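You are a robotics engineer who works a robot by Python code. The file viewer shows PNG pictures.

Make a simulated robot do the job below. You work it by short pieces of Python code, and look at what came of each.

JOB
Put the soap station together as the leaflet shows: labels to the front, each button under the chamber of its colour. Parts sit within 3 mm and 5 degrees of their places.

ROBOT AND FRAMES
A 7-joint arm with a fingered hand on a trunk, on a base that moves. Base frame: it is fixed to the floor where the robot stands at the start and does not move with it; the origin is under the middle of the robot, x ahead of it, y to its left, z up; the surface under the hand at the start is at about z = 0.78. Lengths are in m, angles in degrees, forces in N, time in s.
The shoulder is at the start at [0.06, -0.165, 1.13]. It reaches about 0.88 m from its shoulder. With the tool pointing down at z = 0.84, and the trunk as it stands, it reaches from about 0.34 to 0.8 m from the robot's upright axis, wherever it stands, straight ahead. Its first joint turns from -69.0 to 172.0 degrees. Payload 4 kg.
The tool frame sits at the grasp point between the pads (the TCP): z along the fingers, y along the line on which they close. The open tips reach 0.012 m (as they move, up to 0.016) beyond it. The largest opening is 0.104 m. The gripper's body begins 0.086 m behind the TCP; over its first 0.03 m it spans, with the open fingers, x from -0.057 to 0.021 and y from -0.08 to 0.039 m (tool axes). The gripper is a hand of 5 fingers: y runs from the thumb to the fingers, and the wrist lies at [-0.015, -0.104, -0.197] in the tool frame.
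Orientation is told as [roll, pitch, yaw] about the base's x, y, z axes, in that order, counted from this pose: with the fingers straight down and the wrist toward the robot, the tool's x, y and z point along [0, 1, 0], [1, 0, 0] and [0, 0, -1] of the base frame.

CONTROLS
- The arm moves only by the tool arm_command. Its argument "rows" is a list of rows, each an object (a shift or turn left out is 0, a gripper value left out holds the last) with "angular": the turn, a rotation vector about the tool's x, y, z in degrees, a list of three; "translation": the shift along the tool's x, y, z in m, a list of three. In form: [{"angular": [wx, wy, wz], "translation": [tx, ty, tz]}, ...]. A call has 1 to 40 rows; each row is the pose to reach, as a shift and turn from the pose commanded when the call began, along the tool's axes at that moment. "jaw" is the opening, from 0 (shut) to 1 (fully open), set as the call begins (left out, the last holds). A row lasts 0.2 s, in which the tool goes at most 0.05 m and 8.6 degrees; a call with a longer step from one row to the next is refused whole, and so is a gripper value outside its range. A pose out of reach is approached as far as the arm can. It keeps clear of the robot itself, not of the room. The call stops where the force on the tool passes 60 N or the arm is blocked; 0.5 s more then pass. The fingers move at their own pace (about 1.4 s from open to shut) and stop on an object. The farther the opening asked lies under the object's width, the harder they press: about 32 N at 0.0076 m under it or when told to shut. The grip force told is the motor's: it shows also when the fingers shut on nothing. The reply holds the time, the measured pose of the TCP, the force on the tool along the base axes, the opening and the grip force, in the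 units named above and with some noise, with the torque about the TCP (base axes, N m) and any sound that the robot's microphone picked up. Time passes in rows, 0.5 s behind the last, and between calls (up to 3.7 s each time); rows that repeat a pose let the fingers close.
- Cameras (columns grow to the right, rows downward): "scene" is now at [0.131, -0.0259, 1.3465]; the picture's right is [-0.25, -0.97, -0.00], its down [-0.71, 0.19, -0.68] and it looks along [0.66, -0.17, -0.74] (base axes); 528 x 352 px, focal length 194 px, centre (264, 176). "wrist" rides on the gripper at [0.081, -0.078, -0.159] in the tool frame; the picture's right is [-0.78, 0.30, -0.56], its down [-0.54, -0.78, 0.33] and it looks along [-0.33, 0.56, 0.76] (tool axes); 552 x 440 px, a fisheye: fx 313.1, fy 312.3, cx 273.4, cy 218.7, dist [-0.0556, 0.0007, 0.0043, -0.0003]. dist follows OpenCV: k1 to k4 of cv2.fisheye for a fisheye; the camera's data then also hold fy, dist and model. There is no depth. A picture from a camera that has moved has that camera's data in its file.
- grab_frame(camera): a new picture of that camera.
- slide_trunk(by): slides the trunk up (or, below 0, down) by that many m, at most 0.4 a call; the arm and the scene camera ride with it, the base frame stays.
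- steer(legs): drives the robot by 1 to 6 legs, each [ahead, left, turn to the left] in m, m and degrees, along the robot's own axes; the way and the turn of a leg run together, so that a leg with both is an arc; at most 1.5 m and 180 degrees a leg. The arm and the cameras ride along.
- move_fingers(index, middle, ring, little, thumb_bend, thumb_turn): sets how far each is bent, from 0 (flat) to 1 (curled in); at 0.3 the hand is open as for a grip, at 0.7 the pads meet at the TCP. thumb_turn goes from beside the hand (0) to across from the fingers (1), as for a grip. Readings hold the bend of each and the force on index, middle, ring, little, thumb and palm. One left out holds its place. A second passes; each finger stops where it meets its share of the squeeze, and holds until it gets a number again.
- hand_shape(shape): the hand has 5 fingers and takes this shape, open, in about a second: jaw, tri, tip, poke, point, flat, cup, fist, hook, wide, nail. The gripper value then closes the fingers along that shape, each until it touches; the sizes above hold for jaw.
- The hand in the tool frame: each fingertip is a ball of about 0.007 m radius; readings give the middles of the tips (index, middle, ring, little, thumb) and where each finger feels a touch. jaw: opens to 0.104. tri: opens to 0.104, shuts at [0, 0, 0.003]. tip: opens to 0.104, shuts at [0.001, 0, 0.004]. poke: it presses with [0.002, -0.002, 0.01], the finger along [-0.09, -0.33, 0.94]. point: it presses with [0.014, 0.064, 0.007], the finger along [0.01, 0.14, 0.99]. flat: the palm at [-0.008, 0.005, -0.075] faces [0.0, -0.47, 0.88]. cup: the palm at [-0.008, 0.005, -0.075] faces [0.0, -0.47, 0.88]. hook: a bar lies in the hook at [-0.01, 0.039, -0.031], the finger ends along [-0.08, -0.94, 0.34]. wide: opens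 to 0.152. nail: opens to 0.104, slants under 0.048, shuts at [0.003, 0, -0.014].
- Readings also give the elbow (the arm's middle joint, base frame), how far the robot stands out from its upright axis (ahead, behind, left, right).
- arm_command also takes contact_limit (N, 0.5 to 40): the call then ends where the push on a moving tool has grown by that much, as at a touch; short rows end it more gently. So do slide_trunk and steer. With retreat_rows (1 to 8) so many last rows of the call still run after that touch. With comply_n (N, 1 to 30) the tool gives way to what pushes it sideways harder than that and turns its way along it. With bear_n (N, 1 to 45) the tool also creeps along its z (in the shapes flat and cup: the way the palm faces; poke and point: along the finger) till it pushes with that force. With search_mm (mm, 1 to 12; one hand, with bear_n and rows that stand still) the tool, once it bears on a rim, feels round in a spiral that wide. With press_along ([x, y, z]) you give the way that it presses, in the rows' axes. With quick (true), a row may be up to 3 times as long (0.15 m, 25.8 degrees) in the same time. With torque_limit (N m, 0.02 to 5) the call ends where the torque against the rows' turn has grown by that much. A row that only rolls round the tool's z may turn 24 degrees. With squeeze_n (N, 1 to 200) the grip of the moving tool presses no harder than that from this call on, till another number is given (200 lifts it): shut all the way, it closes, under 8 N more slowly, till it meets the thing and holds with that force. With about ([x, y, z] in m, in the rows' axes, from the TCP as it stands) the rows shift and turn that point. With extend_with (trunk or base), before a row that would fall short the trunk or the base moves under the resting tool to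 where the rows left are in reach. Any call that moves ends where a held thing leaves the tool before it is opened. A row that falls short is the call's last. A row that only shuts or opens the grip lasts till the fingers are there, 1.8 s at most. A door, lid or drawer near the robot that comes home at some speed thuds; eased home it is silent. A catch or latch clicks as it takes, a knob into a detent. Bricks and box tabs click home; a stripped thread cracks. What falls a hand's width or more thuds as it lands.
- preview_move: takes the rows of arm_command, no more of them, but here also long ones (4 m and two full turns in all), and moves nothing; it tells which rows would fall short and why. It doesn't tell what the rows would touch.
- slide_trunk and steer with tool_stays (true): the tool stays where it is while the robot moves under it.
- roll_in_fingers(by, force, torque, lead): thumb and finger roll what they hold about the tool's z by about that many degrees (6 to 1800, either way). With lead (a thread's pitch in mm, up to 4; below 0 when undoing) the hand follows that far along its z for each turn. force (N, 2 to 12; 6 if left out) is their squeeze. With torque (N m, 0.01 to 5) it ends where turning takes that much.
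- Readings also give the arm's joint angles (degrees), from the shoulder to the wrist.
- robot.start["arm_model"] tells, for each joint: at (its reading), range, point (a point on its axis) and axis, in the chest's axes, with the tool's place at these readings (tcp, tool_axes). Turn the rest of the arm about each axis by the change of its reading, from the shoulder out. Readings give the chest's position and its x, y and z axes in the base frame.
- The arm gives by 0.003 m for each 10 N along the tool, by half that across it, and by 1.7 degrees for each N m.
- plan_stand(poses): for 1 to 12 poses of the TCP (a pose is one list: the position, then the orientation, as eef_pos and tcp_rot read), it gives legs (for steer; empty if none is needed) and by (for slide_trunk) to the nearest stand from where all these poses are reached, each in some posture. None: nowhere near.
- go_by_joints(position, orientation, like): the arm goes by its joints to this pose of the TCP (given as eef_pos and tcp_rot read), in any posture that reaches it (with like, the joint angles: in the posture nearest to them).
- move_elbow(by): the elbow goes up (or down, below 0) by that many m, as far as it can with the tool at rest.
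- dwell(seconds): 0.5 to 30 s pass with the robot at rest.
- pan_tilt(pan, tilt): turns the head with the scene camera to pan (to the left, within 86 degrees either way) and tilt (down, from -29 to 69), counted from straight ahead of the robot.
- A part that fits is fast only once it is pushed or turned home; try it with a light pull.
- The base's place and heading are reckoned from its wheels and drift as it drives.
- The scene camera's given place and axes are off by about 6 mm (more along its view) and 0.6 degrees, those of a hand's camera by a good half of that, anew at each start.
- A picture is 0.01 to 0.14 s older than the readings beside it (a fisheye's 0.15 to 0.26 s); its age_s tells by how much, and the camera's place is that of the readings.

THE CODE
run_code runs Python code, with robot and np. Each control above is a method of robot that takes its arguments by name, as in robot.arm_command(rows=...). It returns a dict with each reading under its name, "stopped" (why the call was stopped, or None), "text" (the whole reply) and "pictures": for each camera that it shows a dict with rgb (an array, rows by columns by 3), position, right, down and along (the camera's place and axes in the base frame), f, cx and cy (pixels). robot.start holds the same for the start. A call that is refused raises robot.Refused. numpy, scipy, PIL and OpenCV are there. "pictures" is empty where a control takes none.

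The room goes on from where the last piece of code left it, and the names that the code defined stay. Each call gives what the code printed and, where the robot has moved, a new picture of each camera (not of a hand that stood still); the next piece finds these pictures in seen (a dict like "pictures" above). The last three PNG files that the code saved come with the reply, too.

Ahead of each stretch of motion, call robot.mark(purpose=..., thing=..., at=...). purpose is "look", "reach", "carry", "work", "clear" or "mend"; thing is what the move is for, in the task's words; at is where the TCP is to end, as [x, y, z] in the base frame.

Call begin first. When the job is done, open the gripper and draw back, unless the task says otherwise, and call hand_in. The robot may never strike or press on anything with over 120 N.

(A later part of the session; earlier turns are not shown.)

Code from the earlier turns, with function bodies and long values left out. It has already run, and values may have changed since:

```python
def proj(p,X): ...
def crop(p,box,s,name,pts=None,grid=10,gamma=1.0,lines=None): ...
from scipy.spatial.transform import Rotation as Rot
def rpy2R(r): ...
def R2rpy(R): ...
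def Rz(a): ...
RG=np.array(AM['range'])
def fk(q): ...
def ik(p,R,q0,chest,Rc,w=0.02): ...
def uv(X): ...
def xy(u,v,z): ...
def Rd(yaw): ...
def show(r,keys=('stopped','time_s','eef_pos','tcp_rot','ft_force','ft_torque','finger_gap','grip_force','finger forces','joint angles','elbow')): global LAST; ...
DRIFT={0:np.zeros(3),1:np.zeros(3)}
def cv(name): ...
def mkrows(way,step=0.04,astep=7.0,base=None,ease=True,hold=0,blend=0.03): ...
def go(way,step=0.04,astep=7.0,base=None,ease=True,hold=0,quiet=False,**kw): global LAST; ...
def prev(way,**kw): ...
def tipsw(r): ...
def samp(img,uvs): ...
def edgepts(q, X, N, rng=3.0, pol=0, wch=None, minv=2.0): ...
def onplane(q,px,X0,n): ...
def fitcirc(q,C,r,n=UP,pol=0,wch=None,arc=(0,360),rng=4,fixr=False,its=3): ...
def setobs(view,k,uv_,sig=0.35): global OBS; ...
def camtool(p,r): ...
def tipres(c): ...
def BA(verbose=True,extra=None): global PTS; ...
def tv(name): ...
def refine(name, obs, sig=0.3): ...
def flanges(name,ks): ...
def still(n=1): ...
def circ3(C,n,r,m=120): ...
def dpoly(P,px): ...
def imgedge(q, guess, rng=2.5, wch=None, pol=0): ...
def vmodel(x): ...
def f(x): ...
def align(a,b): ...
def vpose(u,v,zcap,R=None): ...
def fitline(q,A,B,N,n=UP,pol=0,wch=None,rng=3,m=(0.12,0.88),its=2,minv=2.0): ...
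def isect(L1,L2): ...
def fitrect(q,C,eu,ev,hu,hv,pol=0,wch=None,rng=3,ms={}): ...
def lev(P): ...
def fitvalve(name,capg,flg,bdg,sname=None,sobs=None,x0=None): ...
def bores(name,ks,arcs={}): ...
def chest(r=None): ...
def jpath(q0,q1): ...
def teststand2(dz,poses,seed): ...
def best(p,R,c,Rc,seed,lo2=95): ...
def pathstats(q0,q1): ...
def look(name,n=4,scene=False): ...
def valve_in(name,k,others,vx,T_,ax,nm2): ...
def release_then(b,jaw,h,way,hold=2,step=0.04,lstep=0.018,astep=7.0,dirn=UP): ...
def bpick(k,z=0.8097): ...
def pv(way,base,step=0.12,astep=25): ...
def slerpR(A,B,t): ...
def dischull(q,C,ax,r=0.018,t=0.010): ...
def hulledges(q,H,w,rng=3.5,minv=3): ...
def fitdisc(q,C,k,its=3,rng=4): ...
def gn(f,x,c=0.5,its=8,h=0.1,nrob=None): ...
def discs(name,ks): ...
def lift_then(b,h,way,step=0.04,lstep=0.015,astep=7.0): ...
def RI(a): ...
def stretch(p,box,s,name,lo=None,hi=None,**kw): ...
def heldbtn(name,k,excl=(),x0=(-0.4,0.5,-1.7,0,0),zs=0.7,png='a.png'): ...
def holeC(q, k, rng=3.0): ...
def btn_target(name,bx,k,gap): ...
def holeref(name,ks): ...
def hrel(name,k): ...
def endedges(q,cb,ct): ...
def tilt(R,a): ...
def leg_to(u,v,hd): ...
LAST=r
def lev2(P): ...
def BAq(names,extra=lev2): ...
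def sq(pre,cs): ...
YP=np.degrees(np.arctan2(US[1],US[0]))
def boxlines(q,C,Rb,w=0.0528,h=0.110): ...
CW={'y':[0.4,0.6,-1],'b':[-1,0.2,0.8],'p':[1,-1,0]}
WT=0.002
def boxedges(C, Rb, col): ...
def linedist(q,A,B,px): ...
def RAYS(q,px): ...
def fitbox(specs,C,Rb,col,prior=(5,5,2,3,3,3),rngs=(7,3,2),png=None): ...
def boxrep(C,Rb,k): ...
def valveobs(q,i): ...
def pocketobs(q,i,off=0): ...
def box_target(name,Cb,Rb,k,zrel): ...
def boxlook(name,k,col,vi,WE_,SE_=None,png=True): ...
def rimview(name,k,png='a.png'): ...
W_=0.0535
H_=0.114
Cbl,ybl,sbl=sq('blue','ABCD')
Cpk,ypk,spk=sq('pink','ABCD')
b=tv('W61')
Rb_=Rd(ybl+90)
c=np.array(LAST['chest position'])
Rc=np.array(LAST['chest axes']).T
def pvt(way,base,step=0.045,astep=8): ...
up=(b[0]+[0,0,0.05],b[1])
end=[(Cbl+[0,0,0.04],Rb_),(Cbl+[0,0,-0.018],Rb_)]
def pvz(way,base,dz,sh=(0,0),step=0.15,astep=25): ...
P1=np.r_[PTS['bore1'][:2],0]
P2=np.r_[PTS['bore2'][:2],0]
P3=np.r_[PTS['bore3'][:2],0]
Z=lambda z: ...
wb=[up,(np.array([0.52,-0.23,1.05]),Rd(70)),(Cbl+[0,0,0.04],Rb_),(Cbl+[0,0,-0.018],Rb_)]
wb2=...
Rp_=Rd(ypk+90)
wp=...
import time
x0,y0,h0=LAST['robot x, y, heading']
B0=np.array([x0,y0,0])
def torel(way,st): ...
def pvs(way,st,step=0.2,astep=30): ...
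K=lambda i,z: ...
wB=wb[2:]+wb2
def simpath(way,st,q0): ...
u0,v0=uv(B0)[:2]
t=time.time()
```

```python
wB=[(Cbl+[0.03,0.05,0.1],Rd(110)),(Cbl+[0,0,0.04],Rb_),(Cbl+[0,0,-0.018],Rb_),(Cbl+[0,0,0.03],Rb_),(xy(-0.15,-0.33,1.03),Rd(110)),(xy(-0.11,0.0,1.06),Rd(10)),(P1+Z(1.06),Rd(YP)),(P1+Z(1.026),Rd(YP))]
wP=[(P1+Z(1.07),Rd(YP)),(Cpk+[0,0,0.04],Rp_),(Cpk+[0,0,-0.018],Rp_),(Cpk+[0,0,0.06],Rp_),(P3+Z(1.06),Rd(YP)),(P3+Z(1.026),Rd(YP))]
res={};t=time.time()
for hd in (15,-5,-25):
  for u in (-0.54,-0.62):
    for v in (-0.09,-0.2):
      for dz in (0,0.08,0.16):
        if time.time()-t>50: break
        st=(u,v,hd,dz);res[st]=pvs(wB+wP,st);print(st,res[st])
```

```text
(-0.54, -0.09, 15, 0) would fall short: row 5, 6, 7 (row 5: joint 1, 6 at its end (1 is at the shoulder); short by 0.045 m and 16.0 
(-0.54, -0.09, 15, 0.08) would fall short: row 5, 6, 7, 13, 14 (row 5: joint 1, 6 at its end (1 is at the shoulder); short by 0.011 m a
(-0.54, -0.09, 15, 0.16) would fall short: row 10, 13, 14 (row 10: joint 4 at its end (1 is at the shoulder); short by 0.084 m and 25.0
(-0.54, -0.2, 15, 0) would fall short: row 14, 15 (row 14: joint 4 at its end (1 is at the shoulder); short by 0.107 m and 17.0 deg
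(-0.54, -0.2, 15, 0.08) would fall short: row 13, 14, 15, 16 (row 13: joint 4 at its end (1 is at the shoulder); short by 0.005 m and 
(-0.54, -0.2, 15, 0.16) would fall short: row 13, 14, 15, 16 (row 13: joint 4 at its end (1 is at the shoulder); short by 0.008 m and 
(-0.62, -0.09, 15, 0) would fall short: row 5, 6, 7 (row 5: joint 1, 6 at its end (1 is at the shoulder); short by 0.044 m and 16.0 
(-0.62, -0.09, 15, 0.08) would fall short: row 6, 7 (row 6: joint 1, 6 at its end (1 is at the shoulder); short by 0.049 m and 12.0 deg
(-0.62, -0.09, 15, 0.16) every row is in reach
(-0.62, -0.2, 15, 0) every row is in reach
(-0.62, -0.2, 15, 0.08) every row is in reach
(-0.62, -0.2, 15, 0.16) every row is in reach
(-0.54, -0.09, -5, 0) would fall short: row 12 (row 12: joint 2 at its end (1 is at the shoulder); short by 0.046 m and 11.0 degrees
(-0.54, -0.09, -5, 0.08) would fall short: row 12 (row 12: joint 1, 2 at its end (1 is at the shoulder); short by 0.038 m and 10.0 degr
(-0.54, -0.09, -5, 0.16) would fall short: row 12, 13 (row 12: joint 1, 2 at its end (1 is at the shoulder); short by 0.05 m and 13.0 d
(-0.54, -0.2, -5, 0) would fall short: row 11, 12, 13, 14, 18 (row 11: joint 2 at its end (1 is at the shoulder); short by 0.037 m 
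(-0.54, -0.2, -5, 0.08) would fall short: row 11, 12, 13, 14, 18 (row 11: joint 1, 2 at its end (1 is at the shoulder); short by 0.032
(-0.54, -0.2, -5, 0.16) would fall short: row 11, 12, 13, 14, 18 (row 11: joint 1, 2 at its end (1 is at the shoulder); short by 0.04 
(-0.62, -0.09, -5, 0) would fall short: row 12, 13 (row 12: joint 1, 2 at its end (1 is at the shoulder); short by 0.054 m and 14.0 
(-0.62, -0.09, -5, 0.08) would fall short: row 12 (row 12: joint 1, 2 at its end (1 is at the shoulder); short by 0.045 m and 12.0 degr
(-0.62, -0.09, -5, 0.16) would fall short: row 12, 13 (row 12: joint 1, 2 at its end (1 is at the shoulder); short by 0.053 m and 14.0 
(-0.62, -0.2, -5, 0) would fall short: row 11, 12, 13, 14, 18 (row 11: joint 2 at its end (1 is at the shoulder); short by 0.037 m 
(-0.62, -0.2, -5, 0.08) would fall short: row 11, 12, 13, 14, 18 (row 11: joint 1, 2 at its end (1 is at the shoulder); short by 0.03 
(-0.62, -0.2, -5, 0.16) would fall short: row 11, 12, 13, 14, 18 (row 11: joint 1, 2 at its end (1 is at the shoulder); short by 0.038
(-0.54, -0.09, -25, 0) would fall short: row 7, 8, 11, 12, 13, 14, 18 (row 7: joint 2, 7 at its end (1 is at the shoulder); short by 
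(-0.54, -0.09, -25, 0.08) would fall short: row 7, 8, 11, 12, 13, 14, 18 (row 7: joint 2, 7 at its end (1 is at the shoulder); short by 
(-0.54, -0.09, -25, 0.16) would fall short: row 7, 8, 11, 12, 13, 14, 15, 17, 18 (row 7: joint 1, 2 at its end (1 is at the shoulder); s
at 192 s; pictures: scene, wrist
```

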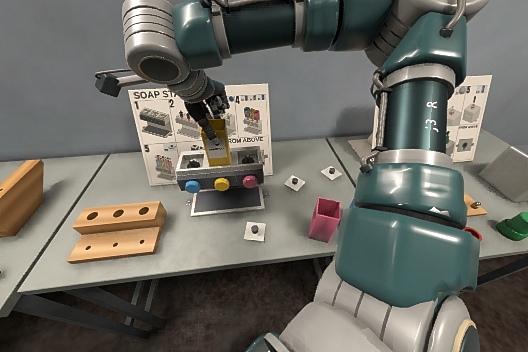

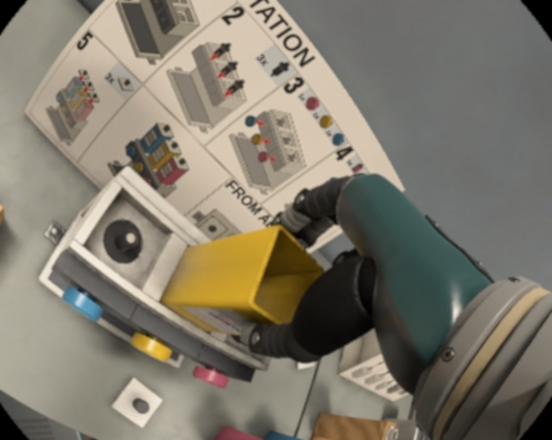

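```python
def wl(i,P,y1,y2): return [(K(i,0.9),Rd(y1)),(K(i,0.797),Rd(y1)),(K(i,0.95),Rd(y1)),(P+Z(1.08),Rd(y2))]
wL=wl(1,P1,20,34)+wl(2,P2,23,-20)+wl(3,P3,6,-20)
for st in [(-0.62,-0.2,15,0),(-0.62,-0.2,15,0.07),(-0.65,-0.2,15,0.07),(-0.62,-0.24,20,0.05),(-0.62,-0.26,15,0.0)]:
    print(st,pvs(wB+wP,st),'|',pvs(wB+wP+wL,st,0.35,60))
    for o in simpath(wB+wP+wL,st,[-32,133,56,111,89,-98,79]): print('   ',o)
```

```text
(-0.62, -0.2, 15, 0) every row is in reach | every row is in reach
    ([-29, 86, 55, 103, 132, -108, -69], 7, 0)
    ([-63, 81, 78, 105, 128, -112, -97], 3, 16)
    ([-63, 80, 69, 104, 123, -109, -104], 3, 0)
    ([-63, 81, 77, 104, 127, -112, -99], 3, 11)
    ([-63, 86, 94, 101, 135, -112, -68], 3, 7)
    ([-59, 131, 87, 109, 83, -86, 64], 3, 0)
    ([-63, 144, 83, 86, 74, -90, 81], 3, 24)
    ([-63, 144, 78, 88, 74, -87, 85], 3, 20)
    ([-63, 144, 84, 85, 74, -91, 81], 3, 25)
    ([-62, 71, 83, 132, 101, -74, -6], 3, 0)
    ([-63, 67, 73, 134, 94, -66, -9], 3, 0)
    ([-57, 72, 84, 131, 103, -78, -5], 9, 0)
    ([-57, 127, 81, 99, 75, -96, 76], 9, 0)
    ([-60, 125, 79, 102, 73, -94, 79], 6, 0)
    ([-63, 110, 68, 133, 66, -67, 64], 3, 0)
    ([-63, 116, 45, 132, 45, -54, 80], 3, 0)
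    ([-43, 114, 55, 131, 77, -65, 62], 11, 0)
    ([-54, 142, 70, 77, 105, -64, 19], 5, 0)
    ([-54, 93, 60, 105, 87, -58, 11], 12, 0)
    ([-63, 94, 50, 104, 80, -41, 14], 3, 0)
    ([-49, 94, 62, 103, 90, -65, 10], 10, 0)
    ([-48, 142, 66, 88, 85, -87, 78], 5, 0)
    ([-46, 79, 60, 97, 80, -68, 7], 17, 0)
    ([-51, 78, 47, 96, 77, -50, 8], 15, 0)
    ([-42, 82, 64, 95, 81, -75, 7], 19, 0)
    ([-46, 130, 67, 97, 83, -90, 75], 17, 0)
(-0.62, -0.2, 15, 0.07) every row is in reach | every row is in reach
    ([-30, 80, 49, 106, 125, -103, -75], 12, 0)
    ([-41, 77, 50, 104, 119, -112, -102], 3, 0)
    ([-44, 77, 43, 103, 115, -104, -108], 11, 0)
    ([-41, 77, 49, 104, 119, -111, -103], 4, 0)
    ([-35, 80, 60, 106, 128, -109, -72], 4, 0)
    ([-44, 133, 57, 115, 83, -66, 72], 14, 0)
    ([-63, 144, 72, 90, 74, -83, 88], 3, 19)
    ([-63, 144, 67, 92, 74, -78, 91], 3, 20)
    ([-63, 144, 74, 89, 74, -84, 87], 3, 19)
    ([-63, 67, 70, 134, 93, -65, -10], 3, 0)
    ([-63, 65, 58, 133, 85, -56, -12], 3, 0)
    ([-58, 67, 71, 134, 95, -69, -9], 8, 0)
    ([-59, 125, 72, 105, 72, -88, 83], 7, 0)
    ([-62, 124, 70, 107, 69, -86, 85], 4, 0)
    ([-63, 113, 53, 133, 52, -58, 73], 3, 0)
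    ([-63, 129, 27, 128, 25, -44, 105], 3, 0)
    ([-28, 132, 19, 133, 62, -39, 83], 11, 0)
    ([-48, 144, 49, 84, 112, -47, 20], 3, 0)
    ([-37, 94, 29, 105, 84, -45, 13], 12, 0)
    ([-55, 102, 25, 100, 76, -23, 23], 11, 0)
    ([-37, 93, 38, 105, 86, -54, 11], 22, 0)
    ([-44, 144, 49, 95, 88, -74, 86], 3, 0)
    ([-36, 75, 43, 97, 75, -61, 6], 15, 0)
    ([-34, 75, 24, 93, 72, -43, 8], 29, 0)
    ([-31, 76, 47, 97, 76, -69, 6], 32, 0)
    ([-42, 130, 52, 104, 82, -79, 83], 17, 0)
(-0.65, -0.2, 15, 0.07) every row is in reach | every row is in reach
    ([-33, 86, 47, 99, 126, -101, -80], 14, 0)
    ([-37, 82, 43, 97, 120, -111, -107], 4, 0)
    ([-40, 82, 36, 96, 118, -102, -113], 13, 0)
    ([-37, 82, 42, 97, 120, -109, -108], 6, 0)
    ([-31, 84, 53, 99, 127, -108, -77], 5, 0)
    ([-41, 135, 50, 110, 86, -60, 68], 12, 0)
    ([-63, 144, 70, 86, 75, -79, 84], 3, 23)
    ([-63, 144, 65, 88, 74, -74, 88], 3, 24)
    ([-63, 144, 72, 85, 75, -80, 83], 3, 23)
    ([-61, 70, 68, 128, 94, -64, -12], 4, 0)
    ([-63, 70, 58, 127, 88, -54, -15], 3, 0)
    ([-58, 71, 70, 128, 95, -68, -11], 8, 0)
    ([-59, 126, 71, 99, 72, -85, 78], 7, 0)
    ([-62, 125, 69, 101, 69, -83, 81], 4, 0)
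    ([-63, 113, 52, 128, 55, -55, 68], 3, 0)
    ([-63, 128, 28, 123, 29, -40, 100], 3, 0)
    ([-30, 131, 19, 128, 66, -37, 76], 16, 0)
    ([-53, 144, 53, 77, 113, -49, 14], 3, 0)
    ([-46, 99, 35, 98, 90, -41, 8], 12, 0)
    ([-62, 105, 31, 93, 88, -21, 12], 4, 0)
    ([-43, 98, 41, 98, 92, -50, 7], 15, 0)
    ([-47, 144, 50, 89, 87, -73, 81], 3, 0)
    ([-39, 82, 40, 90, 81, -54, 5], 14, 0)
    ([-49, 89, 25, 85, 87, -30, 7], 17, 0)
    ([-39, 83, 48, 90, 82, -62, 4], 22, 0)
    ([-46, 130, 54, 98, 81, -78, 78], 17, 0)
(-0.62, -0.24, 20, 0.05) every row is in reach | every row is in reach
    ([-28, 78, 52, 108, 125, -104, -67], 11, 0)
    ([-47, 75, 60, 107, 122, -112, -96], 3, 0)
    ([-49, 74, 52, 107, 117, -105, -102], 10, 0)
    ([-47, 75, 58, 107, 121, -111, -97], 4, 0)
    ([-41, 79, 70, 107, 129, -108, -66], 5, 0)
    ([-48, 132, 64, 111, 82, -74, 72], 15, 0)
    ([-63, 144, 74, 85, 74, -86, 87], 3, 19)
    ([-63, 144, 69, 87, 75, -82, 90], 3, 19)
    ([-63, 144, 75, 85, 74, -87, 86], 3, 19)
    ([-62, 67, 74, 136, 91, -68, -2], 4, 0)
    ([-63, 65, 63, 136, 83, -59, -4], 3, 0)
    ([-57, 68, 75, 136, 94, -72, -1], 8, 0)
    ([-59, 125, 74, 102, 72, -93, 83], 7, 0)
    ([-62, 124, 73, 104, 70, -90, 86], 4, 0)
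    ([-63, 113, 57, 132, 56, -63, 74], 3, 0)
    ([-63, 125, 33, 128, 33, -49, 99], 3, 0)
    ([-35, 121, 35, 132, 68, -54, 75], 12, 0)
    ([-51, 142, 57, 80, 107, -54, 23], 5, 0)
    ([-45, 90, 43, 107, 79, -52, 17], 15, 0)
    ([-57, 95, 34, 103, 71, -32, 26], 9, 0)
    ([-42, 90, 49, 107, 83, -60, 16], 17, 0)
    ([-48, 141, 57, 90, 85, -82, 85], 6, 0)
    ([-43, 72, 54, 101, 72, -65, 11], 18, 0)
    ([-43, 71, 38, 98, 68, -48, 14], 22, 0)
    ([-39, 74, 58, 101, 74, -73, 11], 24, 0)
    ([-46, 128, 60, 100, 80, -87, 82], 19, 0)
(-0.62, -0.26, 15, 0.0) would fall short: row 11, 12 (row 11: joint 1, 2 at its end (1 is at the shoulder); short by 0.051 m and 13.0  | every row is in reach
    ([-37, 94, 57, 104, 135, -97, -68], 18, 0)
    ([-40, 89, 54, 105, 131, -108, -92], 7, 0)
    ([-44, 87, 49, 106, 126, -102, -98], 13, 0)
    ([-41, 88, 53, 105, 130, -107, -93], 8, 0)
    ([-33, 93, 60, 103, 137, -104, -65], 9, 0)
    ([-44, 144, 64, 101, 92, -71, 67], 3, 0)
    ([-63, 144, 81, 87, 74, -81, 85], 3, 63)
    ([-63, 144, 76, 89, 74, -78, 88], 3, 60)
    ([-63, 144, 82, 87, 73, -82, 84], 3, 64)
    ([-63, 82, 81, 134, 96, -68, 6], 3, 2)
    ([-63, 79, 69, 135, 88, -60, 4], 3, 0)
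    ([-56, 83, 78, 133, 99, -72, 6], 10, 0)
    ([-56, 137, 75, 92, 78, -92, 79], 10, 0)
    ([-58, 136, 74, 95, 76, -90, 82], 8, 0)
    ([-63, 123, 66, 127, 66, -65, 72], 3, 0)
    ([-63, 131, 45, 126, 47, -52, 90], 3, 0)
    ([-43, 128, 53, 125, 78, -59, 70], 14, 0)
    ([-63, 144, 82, 76, 95, -63, 24], 3, 23)
    ([-63, 101, 66, 104, 84, -56, 20], 3, 0)
    ([-63, 104, 47, 104, 76, -37, 27], 3, 0)
    ([-48, 104, 56, 103, 90, -59, 18], 11, 0)
    ([-63, 144, 86, 84, 74, -94, 79], 3, 19)
    ([-63, 86, 71, 100, 79, -62, 18], 3, 0)
    ([-63, 87, 53, 100, 73, -45, 23], 3, 0)
    ([-51, 88, 67, 99, 81, -70, 17], 9, 0)
    ([-52, 139, 72, 90, 82, -91, 78], 8, 0)
at 192 s; pictures: scene, wrist
```

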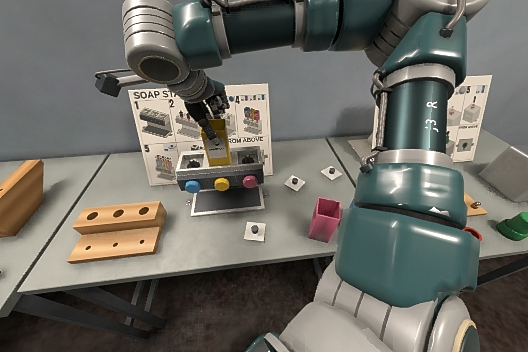

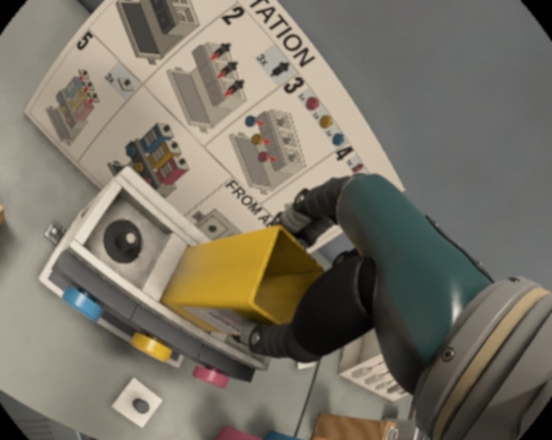

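```python
t=time.time();RES={}
for hd in (20,28,36):
  for u in (-0.60,-0.66):
    for v in (-0.16,-0.23,-0.30):
      for dz in (0.08,0.14):
        if time.time()-t>55: break
        st=(u,v,hd,dz);o=simpath(wB+wP,st,[-32,133,56,111,89,-98,79]);RES[st]=o
        print(st,'err',[x[2] for x in o if x[2]],'blue',o[1][0],'p1',o[6][0],'pink',o[10][0])
```

```text
(-0.6, -0.16, 20, 0.08) err [16, 11, 10] blue [-63, 64, 72, 108, 116, -112, -108] p1 [-63, 134, 74, 99, 72, -91, 91] pink [-59, 45, 63, 135, 87, -68, -26]
(-0.6, -0.16, 20, 0.14) err [] blue [-55, 62, 59, 105, 109, -112, -113] p1 [-63, 135, 64, 102, 70, -83, 97] pink [-62, 44, 52, 131, 82, -57, -30]
(-0.6, -0.23, 20, 0.08) err [11, 12, 11] blue [-45, 69, 57, 111, 118, -112, -96] p1 [-63, 144, 71, 90, 75, -86, 92] pink [-63, 59, 57, 138, 78, -57, -7]
(-0.6, -0.23, 20, 0.14) err [15, 21, 14] blue [-36, 64, 43, 110, 108, -111, -101] p1 [-63, 144, 61, 94, 73, -77, 98] pink [-63, 60, 44, 135, 70, -47, -7]
(-0.6, -0.3, 20, 0.08) err [58, 60, 58] blue [-39, 79, 44, 113, 122, -100, -91] p1 [-63, 144, 70, 90, 74, -75, 94] pink [-63, 77, 51, 139, 67, -50, 16]
(-0.6, -0.3, 20, 0.14) err [63, 69, 62, 5] blue [-42, 79, 36, 112, 117, -92, -97] p1 [-63, 144, 61, 93, 72, -68, 100] pink [-63, 81, 37, 135, 54, -39, 22]
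(-0.66, -0.16, 20, 0.08) err [11, 5, 8] blue [-63, 74, 69, 94, 116, -112, -114] p1 [-63, 136, 70, 88, 73, -84, 82] pink [-57, 54, 60, 124, 90, -66, -27]
(-0.66, -0.16, 20, 0.14) err [] blue [-47, 71, 50, 92, 109, -112, -118] p1 [-63, 137, 59, 90, 72, -76, 89] pink [-57, 54, 50, 120, 86, -56, -31]
(-0.66, -0.23, 20, 0.08) err [16, 18, 16] blue [-35, 77, 44, 97, 117, -112, -103] p1 [-63, 144, 67, 81, 75, -79, 84] pink [-63, 67, 57, 127, 84, -54, -11]
(-0.66, -0.23, 20, 0.14) err [21, 27, 20] blue [-36, 76, 36, 96, 114, -104, -110] p1 [-63, 144, 58, 85, 75, -70, 91] pink [-62, 69, 45, 124, 79, -43, -12]
(-0.66, -0.3, 20, 0.08) err [63, 66, 63, 2] blue [-46, 90, 44, 99, 126, -97, -101] p1 [-63, 144, 66, 82, 74, -69, 88] pink [-63, 82, 52, 128, 76, -46, 7]
(-0.66, -0.3, 20, 0.14) err [69, 75, 67, 8] blue [-50, 91, 37, 98, 125, -88, -108] p1 [-63, 144, 58, 86, 73, -61, 94] pink [-63, 86, 39, 124, 67, -35, 12]
(-0.6, -0.16, 28, 0.08) err [1, 43, 12, 38, 35] blue [-63, 51, 77, 111, 112, -112, -108] p1 [-63, 123, 75, 104, 69, -96, 90] pink [-57, 31, 70, 135, 87, -77, -31]
(-0.6, -0.16, 28, 0.14) err [11, 5, 8] blue [-63, 52, 69, 106, 107, -112, -115] p1 [-63, 123, 65, 107, 66, -88, 97] pink [-61, 30, 59, 131, 83, -64, -36]
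(-0.6, -0.23, 28, 0.08) err [2, 1] blue [-63, 60, 74, 112, 118, -112, -99] p1 [-63, 135, 71, 93, 72, -92, 92] pink [-60, 43, 62, 139, 79, -66, -14]
(-0.6, -0.23, 28, 0.14) err [] blue [-52, 56, 60, 111, 109, -112, -103] p1 [-63, 136, 62, 95, 71, -84, 99] pink [-62, 42, 50, 135, 72, -56, -17]
(-0.6, -0.3, 28, 0.08) err [14, 15, 14, 6, 6] blue [-39, 64, 55, 115, 116, -112, -86] p1 [-63, 144, 68, 83, 75, -86, 93] pink [-63, 61, 55, 141, 69, -57, 8]
(-0.6, -0.3, 28, 0.14) err [18, 24, 17, 3] blue [-37, 60, 46, 113, 108, -109, -92] p1 [-63, 144, 59, 87, 75, -77, 99] pink [-62, 61, 41, 137, 58, -47, 9]
(-0.66, -0.16, 28, 0.08) err [1, 36, 4, 31, 32] blue [-63, 60, 75, 98, 111, -112, -113] p1 [-63, 124, 72, 93, 68, -89, 82] pink [-56, 41, 68, 124, 89, -73, -31]
(-0.66, -0.16, 28, 0.14) err [3, 2] blue [-63, 62, 66, 92, 109, -112, -121] p1 [-63, 124, 63, 96, 67, -81, 88] pink [-60, 41, 58, 121, 86, -61, -36]
(-0.66, -0.23, 28, 0.08) err [1] blue [-63, 69, 72, 99, 118, -112, -106] p1 [-63, 136, 68, 81, 73, -85, 84] pink [-56, 51, 60, 128, 83, -65, -17]
(-0.66, -0.23, 28, 0.14) err [] blue [-47, 64, 54, 97, 108, -112, -109] p1 [-63, 137, 58, 84, 73, -77, 90] pink [-59, 51, 50, 125, 78, -54, -20]
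(-0.66, -0.3, 28, 0.08) err [19, 20, 19] blue [-34, 71, 48, 101, 115, -112, -94] p1 [-63, 144, 64, 74, 76, -78, 85] pink [-61, 66, 56, 130, 76, -54, 1]
(-0.66, -0.3, 28, 0.14) err [23, 29, 22] blue [-35, 69, 40, 100, 111, -105, -100] p1 [-63, 144, 55, 78, 77, -70, 91] pink [-62, 68, 44, 126, 69, -44, 2]
(-0.6, -0.16, 36, 0.08) err [25, 66, 37, 61, 58] blue [-63, 38, 83, 113, 108, -112, -110] p1 [-63, 111, 78, 108, 66, -101, 89] pink [-53, 20, 78, 133, 88, -85, -36]
(-0.6, -0.16, 36, 0.14) err [35, 2, 30, 32] blue [-63, 39, 74, 108, 103, -112, -117] p1 [-63, 110, 68, 111, 63, -93, 95] pink [-60, 18, 67, 130, 84, -70, -41]
(-0.6, -0.23, 36, 0.08) err [29, 24, 19, 5, 1] blue [-63, 47, 79, 115, 114, -112, -99] p1 [-63, 123, 74, 98, 68, -97, 92] pink [-59, 29, 69, 139, 81, -73, -20]
at 192 s; pictures: none, as the robot has not moved
```

```python
wL=wl(1,P1,40,54)+wl(2,P2,40,-4)+wl(3,P3,20,-6)
for st in [(-0.61,-0.14,14.8,0.13),(-0.61,-0.15,14.8,0.15),(-0.61,-0.17,19,0.14),(-0.6,-0.13,14.8,0.16)]:
    print(st,pvs(wB+wP,st),'|',pvs(wB+wP+wL,st,0.35,60))
    o=simpath(wB+wP+wL,st,[-32,133,56,111,89,-98,79]);print('  err',[(i,x[2]) for i,x in enumerate(o) if x[2]],'blue',o[1][0],'p1',o[6][0],'pink',o[10][0],'lids',o[15][0],o[19][0],o[23][0])
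```

```text
(-0.61, -0.14, 14.8, 0.13) every row is in reach | every row is in reach
  err [(21, 87), (22, 57), (25, 72)] blue [-50, 70, 53, 101, 111, -112, -115] p1 [-62, 140, 63, 99, 72, -80, 94] pink [-61, 53, 51, 128, 86, -56, -31] lids [-63, 126, 10, 123, -12, -26, 116] [-61, 103, 17, 89, -31, 17, 114] [6, 93, -47, 78, -34, 21, 121]
(-0.61, -0.15, 14.8, 0.15) every row is in reach | every row is in reach
  err [(15, 14), (17, 1)] blue [-42, 68, 45, 101, 108, -112, -114] p1 [-60, 143, 57, 98, 74, -75, 97] pink [-61, 55, 47, 127, 83, -51, -29] lids [-63, 144, 0, 121, -32, -31, 150] [-63, 115, 5, 87, 32, 15, 63] [21, 90, -61, 77, 141, -20, -56]
(-0.61, -0.17, 19, 0.14) every row is in reach | every row is in reach
  err [(15, 2), (17, 1)] blue [-49, 65, 54, 104, 109, -112, -111] p1 [-62, 139, 62, 98, 72, -80, 96] pink [-62, 50, 50, 130, 81, -54, -26] lids [-63, 140, 0, 122, -27, -33, 145] [-63, 98, 21, 90, 136, -15, -53] [-40, 68, 26, 81, 95, -38, -31]
(-0.6, -0.13, 14.8, 0.16) every row is in reach | every row is in reach
  err [(15, 19)] blue [-47, 66, 49, 101, 106, -112, -118] p1 [-62, 139, 60, 103, 70, -78, 99] pink [-61, 50, 47, 127, 84, -53, -35] lids [-63, 137, 0, 122, -32, -29, 143] [-63, 112, 5, 88, 28, 15, 63] [29, 90, -74, 76, 154, -20, -69]
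at 192 s; pictures: scene, wrist
```

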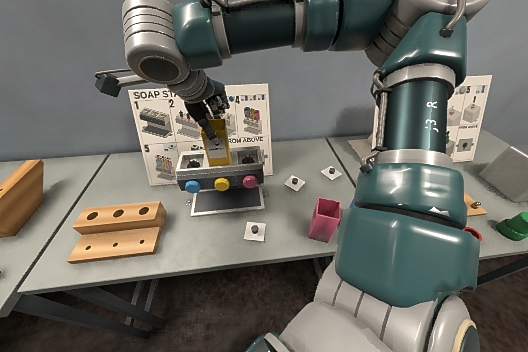

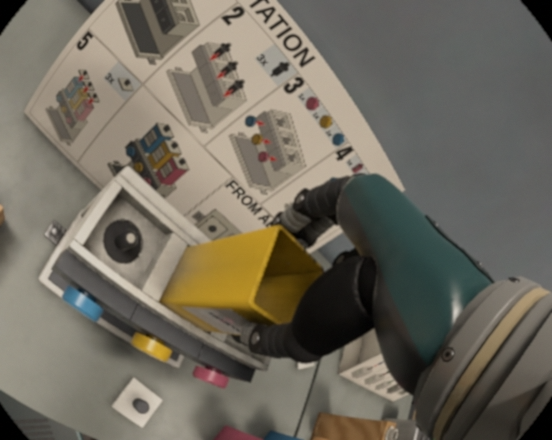

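```python
robot.mark(purpose='clear',thing='yellow chamber',at=[0.613,-0.058,1.17])
Rc_=rpy2R(LAST['tcp_rot']);upv=lambda R,h:{'translation':(R.T@Z(h)).tolist()}
r=robot.arm_command(rows=[upv(Rc_,0.003)]*3+[upv(Rc_,0.006)],jaw=0.74);show(r)
look('W63',4,scene=True)
if r['finger_gap']>0.068:
    r=robot.slide_trunk(by=0.14);show(r)
look('W64',6,scene=True)
crop(cv('S64'),(150,110,300,250),6,'a.png')
```

```text
stopped : None
time_s : 193.0
eef_pos : [0.6119, -0.0578, 1.0277]
tcp_rot : [-14.5, 0.0, -18.7]
ft_force : [0.3, -0.2, -0.9]
ft_torque : [0.02, 0.02, 0.02]
finger_gap : 0.0778
grip_force : 0.0
finger forces : [0.0, 0.0, 0.0, 0.1, 0.0, 0.0]
joint angles : [-35.8, 132.2, 53.5, 115.6, 85.6, -95.0, 83.1]
elbow : [0.3893, -0.2797, 1.2444]
  + joints allow a turn about the tool's z of : [50.0, -170.0]
stopped : None
time_s : 195.2
eef_pos : [0.613, -0.0579, 1.1652]
tcp_rot : [-14.6, 0.0, -18.7]
ft_force : [-0.1, -0.2, 1.8]
ft_torque : [0.0, 0.01, -0.02]
finger_gap : 0.0765
grip_force : 0.0
finger forces : [0.1, 0.1, 0.1, 0.1, 0.1, 0.0]
joint angles : [-35.9, 132.2, 53.5, 115.5, 85.6, -94.9, 83.2]
elbow : [0.3891, -0.278, 1.3872]
at 195 s; pictures: scene, wrist, a.png
```

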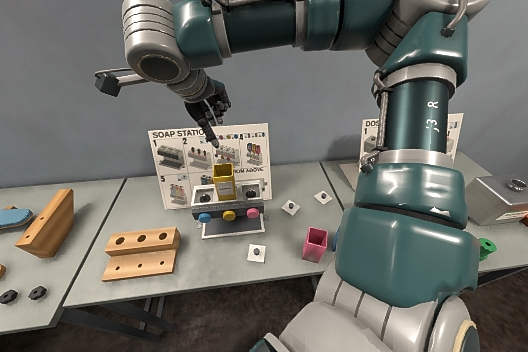

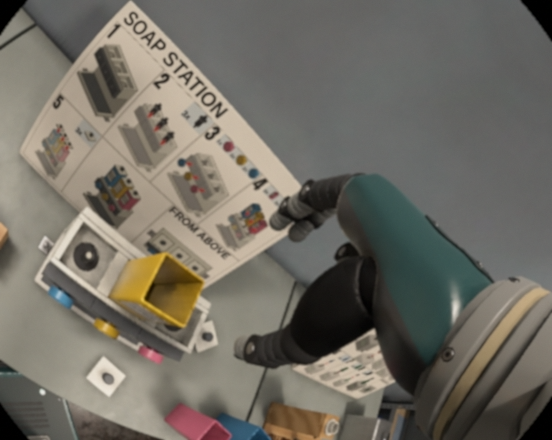

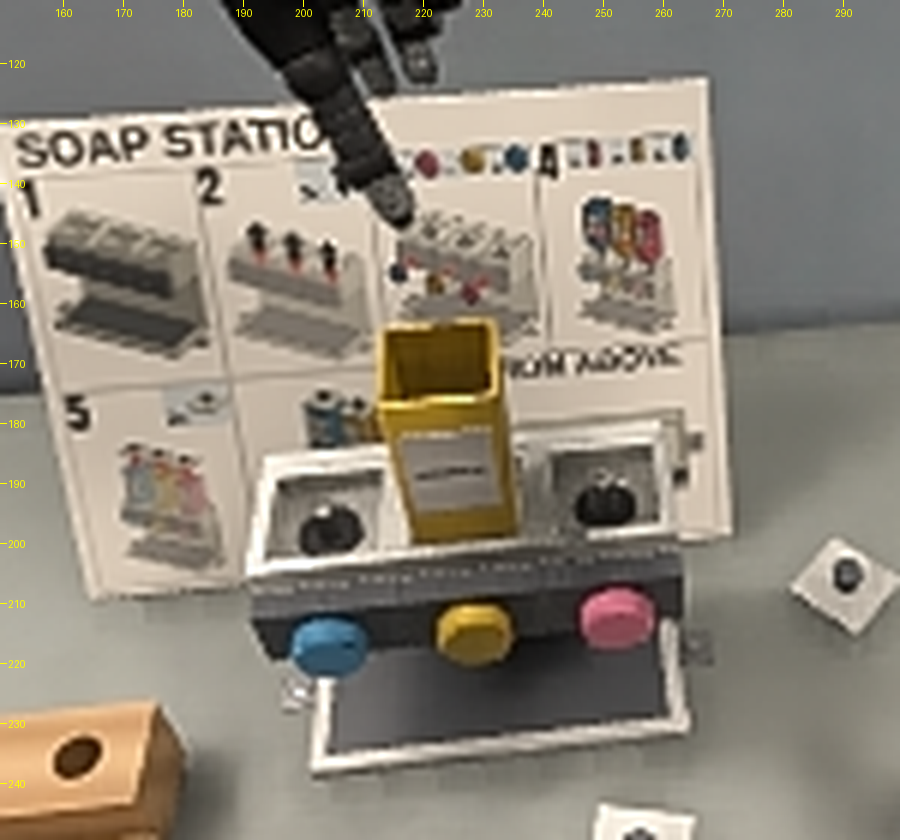

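```python
robot.mark(purpose='reach',thing='blue chamber',at=(Cbl+[0,0,-0.018]).round(3).tolist())
lg=leg_to(-0.61,-0.14,LAST['robot x, y, heading'][2]);print(lg)
r=robot.steer(legs=[lg]);show(r);print(r['robot x, y, heading'])
STAND=4;DRIFT[4]=DRIFT[3].copy()
look('W65',8,scene=True)
```

```text
[-0.0905616739733896, 0.00032435649753889695, 0.0]
stopped : None
time_s : 196.9
eef_pos : [0.5263, -0.0802, 1.1643]
tcp_rot : [-14.6, 0.0, -19.0]
ft_force : [-1.1, -0.6, 0.8]
ft_torque : [-0.02, 0.01, 0.0]
finger_gap : 0.0765
grip_force : 0.0
finger forces : [0.0, 0.0, 0.0, 0.0, 0.1, 0.0]
joint angles : [-35.9, 132.2, 53.5, 115.4, 85.6, -94.9, 83.1]
elbow : [0.3025, -0.3051, 1.3859]
[0.0027, 0.0388, 14.5]
at 197 s; pictures: scene, wrist
```

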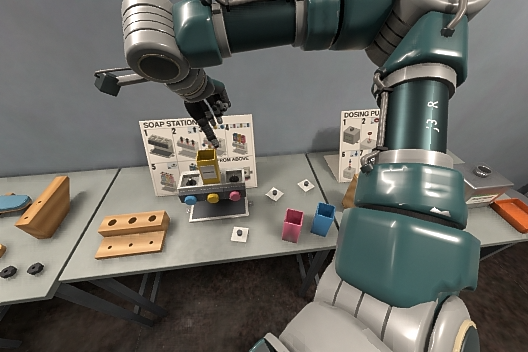

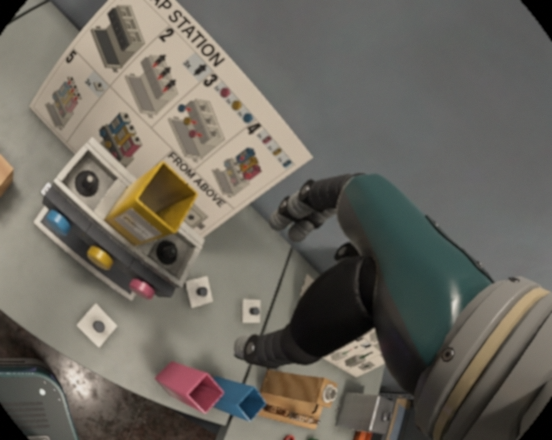

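```python
LID={}
for i in (1,2,3):
    C_,y_,s_=sq(f'l{i}','abcd');LID[i]=(C_,y_,s_);print(i,C_.round(4),round(y_,1),round(s_,4))
def lidfit(q,i,rng=3):
    C_,y_,s_=LID[i];R_=Rz(y_);cs,px,e=fitrect(q,C_,R_[:,0],R_[:,1],s_/2,s_/2,pol=-1,rng=rng)
    Q=np.array([cs[k] for k in('BL','BR','FR','FL')]);Cn=Q.mean(0);a=np.degrees(np.arctan2(Q[:,1]-Cn[1],Q[:,0]-Cn[0]))-45
    yw=np.degrees(np.angle(np.exp(4j*np.radians(a)).mean()))/4
    return Cn,yw,np.linalg.norm(Q-Cn,axis=1).mean()*1.4142,px,e
for nm in ('W64','W65','S64','S65'):
    q=cv(nm);P_=[]
    for i in (1,2,3):
        try:
            Cn,yw,s_,px,e=lidfit(q,i,4 if nm[0]=='W' else 2.5);P_.append(px);print(nm,i,((Cn-LID[i][0])*1000).round(1),round(yw,1),round(s_*1000,1),e)
        except Exception as ex: print(nm,i,ex)
    if nm=='W65':
        valveobs(q,1);valveobs(q,3)
        crop(q,(40,140,290,430),4,'a.png',grid=20,pts=list(np.concatenate(P_))+[proj(q,PTS[k]) for k in PTS if k[:4] in('pink','blue') or k in('c1','c3','k1','k2','k3')])
    if nm=='S65': crop(q,(170,140,350,250),6,'b.png',pts=[proj(q,PTS[k]) for k in PTS if k[:4] in('pink','blue') or k in('c1','c3','k1','k2','k3')])
```

```text
1 [ 0.4579 -0.0712  0.788 ] -34.1 0.0537
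2 [ 0.5587 -0.2693  0.788 ] 23.3 0.0543
3 [ 0.5394 -0.4144  0.788 ] 5.7 0.0543
W64 1 [-2.3 -1.6  0. ] -34.5 53.7 [np.float64(0.01), np.float64(0.05), np.float64(0.03), np.float64(0.01)]
W64 2 [-1.6 -3.5  0. ] 24.6 53.3 [np.float64(0.07), np.float64(0.24), np.float64(0.0), np.float64(1.14)]
W64 3 [-40.   15.4   0. ] 15.7 141.3 [9, np.float64(0.31), np.float64(0.11), np.float64(1.34)]
W65 1 [-1.8 -0.7  0. ] -34.0 53.9 [np.float64(0.03), np.float64(0.03), np.float64(0.04), np.float64(0.08)]
W65 2 [-2.3 -0.5  0. ] 24.6 54.8 [np.float64(0.14), np.float64(0.13), np.float64(0.04), np.float64(0.11)]
W65 3 [-2.1 -0.1  0. ] 5.8 54.1 [np.float64(0.01), np.float64(0.32), np.float64(0.0), np.float64(0.27)]
valve 1 [-1.1 -0.8  0. ] 34.0 0.12 [-1.9 -0.9  0. ]
valve 3 [-1.1 -0.7  0. ] 33.1 0.15 [-1.8  0.4  0. ]
S64 1 [-0.2  0.6  0. ] -34.2 53.2 [np.float64(0.34), np.float64(0.3), np.float64(0.28), np.float64(0.34)]
S64 2 [-0.5 -0.6  0. ] 22.7 53.5 [np.float64(0.01), np.float64(0.4), np.float64(0.04), np.float64(0.22)]
S64 3 [-0.5  0.5  0. ] 4.4 53.3 [np.float64(0.05), np.float64(0.48), np.float64(0.21), np.float64(0.49)]
S65 1 [-1.3 -0.5  0. ] -34.2 53.3 [np.float64(0.26), np.float64(0.33), np.float64(0.32), np.float64(0.32)]
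S65 2 [-1.  -1.6  0. ] 20.6 52.8 [np.float64(0.04), np.float64(0.27), np.float64(0.01), np.float64(0.47)]
S65 3 [-2.1 -0.2  0. ] 4.3 54.3 [np.float64(0.16), np.float64(0.52), np.float64(0.01), np.float64(0.26)]
at 197 s; pictures: a.png, b.png
```

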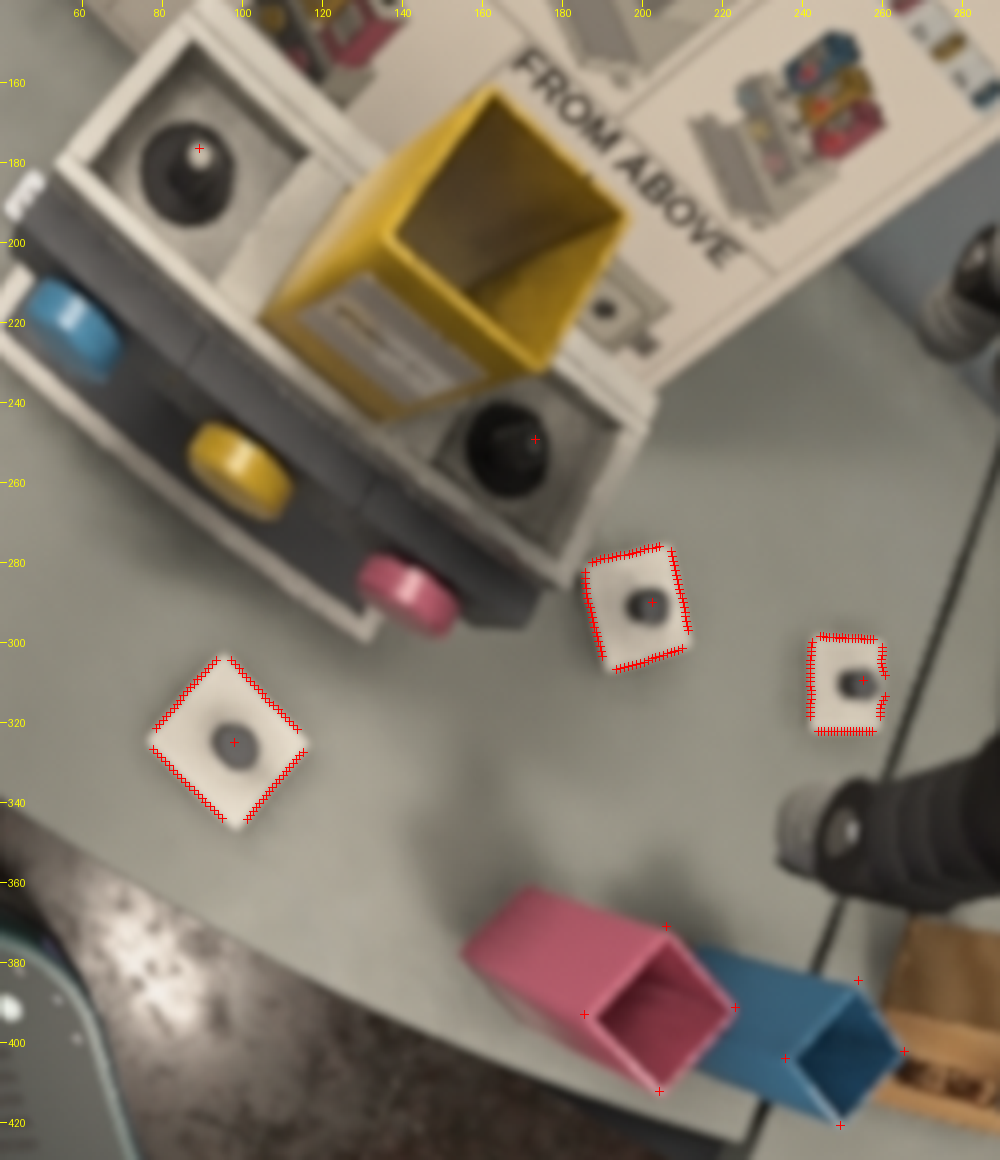

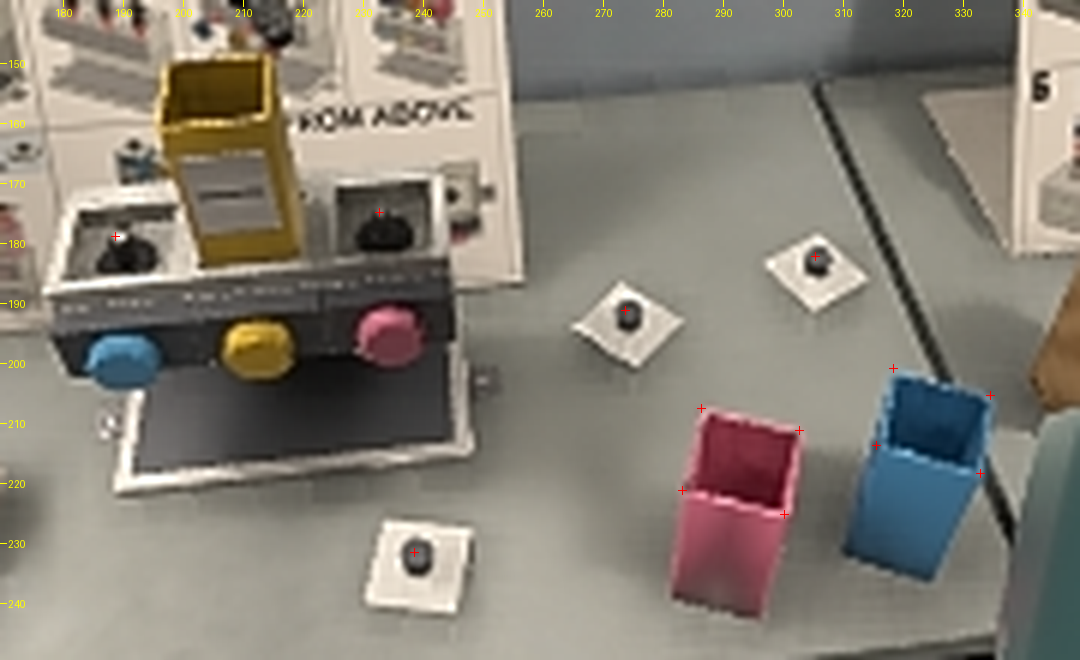

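```python
DRIFT[4]=DRIFT[3]+[1.4,0.6,0]
b=tv('W65')
way=[(np.array([0.44,-0.25,1.07]),Rd(70)),(Cbl+[0.005,0.005,0.07],Rd(126)),(Cbl+[0,0,0.03],Rb_)]
print(pvt(way+[(Cbl+[0,0,-0.018],Rb_)],b))
rows=mkrows(way,0.045,7.5,base=b);txt=robot.preview_move(rows=rows)['text'];print(len(rows),txt[:200])
if txt.startswith('every'):
    r=go(way,0.045,7.5,base=b,jaw=0.72)
    look('W66',6,scene=True);q=cv('W66');print(tv('W66')[0]-Cbl,R2rpy(tv('W66')[1]))
    crop(q,(80,120,380,400),3,'a.png',grid=20,pts=[proj(q,PTS['blue'+k]) for k in 'ABCD'])
```

```text
(21, 'every row is in reach')
22 every row is in reach
fingertips at the last pose, as now bent (base frame): [[0.315, -0.314, 0.921], [0.327, -0.302, 0.921], [0.374, -0.331, 0.981], [0.383, -0.324, 0.986], [0.383, -0.377, 0.922]]
stopped : None
time_s : 201.9
eef_pos : [0.3488, -0.3412, 0.9247]
tcp_rot : [0.1, -0.3, 132.2]
ft_force : [0.7, -0.4, -0.3]
ft_torque : [-0.04, 0.03, 0.02]
finger_gap : 0.0748
grip_force : 0.1
finger forces : [0.0, 0.1, 0.1, 0.0, 0.0, 0.0]
joint angles : [-46.0, 69.1, 48.1, 100.3, 108.7, -111.7, -116.0]
elbow : [0.1104, -0.4373, 1.1116]
  + joints allow a turn about the tool's z of : [200.0, -50.0]
[0.0004 0.0038 0.0295] [  0.1633  -0.3443 131.9684]
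at 202 s; pictures: scene, wrist, a.png
```

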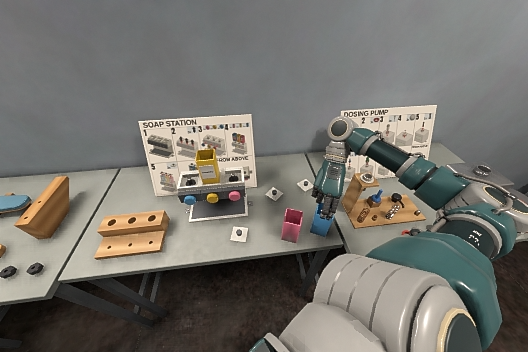

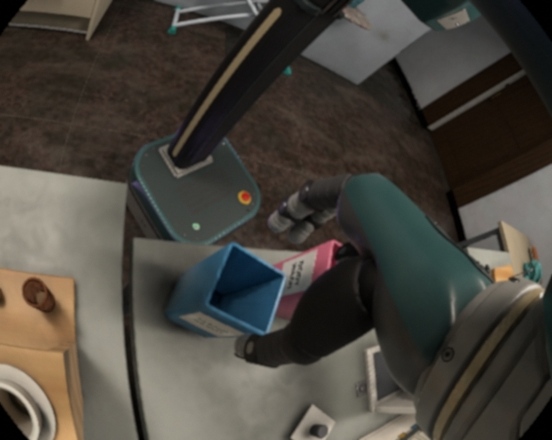

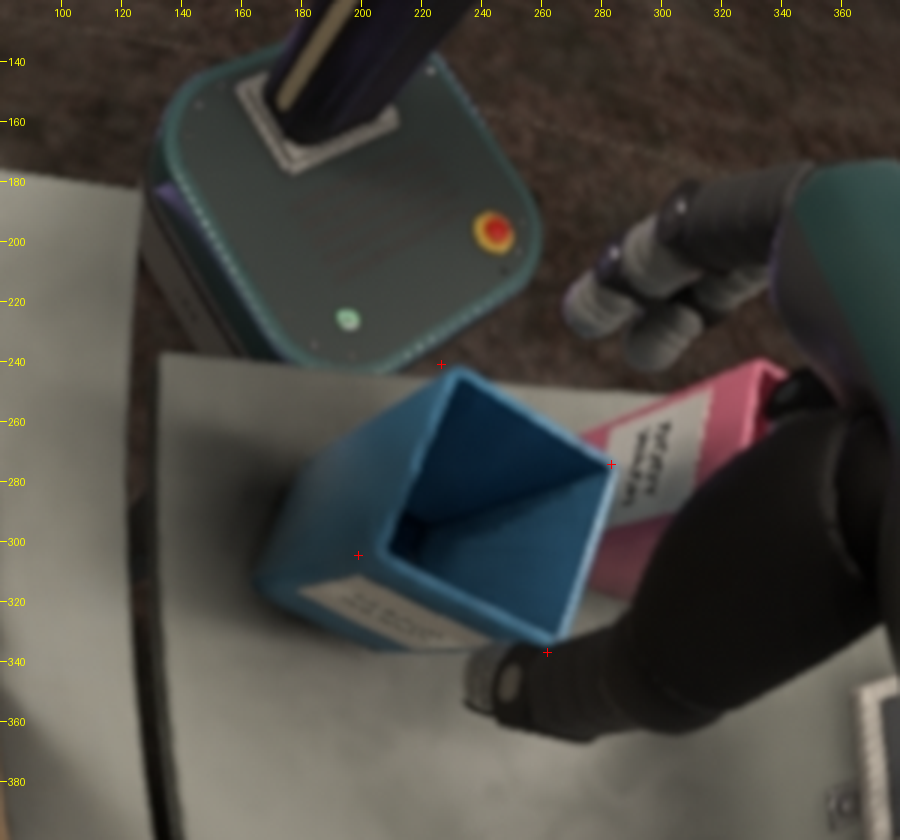

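```python
print(CW,W_,H_,WT)
q=cv('W66');t,R=tv('W66')
E1={'vBL':(0.05,0.9),'bL':(0.15,0.85),'iL':(0.1,0.9),'iF':(0.1,0.9),'iB':(0.1,0.9),'iR':(0.1,0.9),'tB':(0.2,0.9)}
Cb,Rbx=fitbox([(q,E1,1.0,1)],Cbl,Rz(ybl+90),'b',prior=(5,5,1,0.3,0.3,3),rngs=(7,3,2),png=[((150,220,310,360),6,'a.png')])
print((Cb-Cbl)*1000,Rot.from_matrix(Rbx).as_euler('xyz',degrees=True),'in tool',R.T@(Cb-t)*1000)
```

```text
{'y': [0.4, 0.6, -1], 'b': [-1, 0.2, 0.8], 'p': [1, -1, 0]} 0.0535 0.114 0.002
box [ 2.8 -4.  -1.7  0.3  0.2  0.1] sd [0.3 0.3 0.6 0.2 0.3 0.4] vBL:-0.4(12) bL:-0.5(12) iL:0.3(12) iF:0.2(12) iB:0.6(12) iR:0.5(12) tB:-0.4(12)
[ 1.063   4.7404 -1.6692] [  0.3337   0.2458 132.1945] in tool [-1.199   0.1113 31.1235]
at 202 s; pictures: a.png
```

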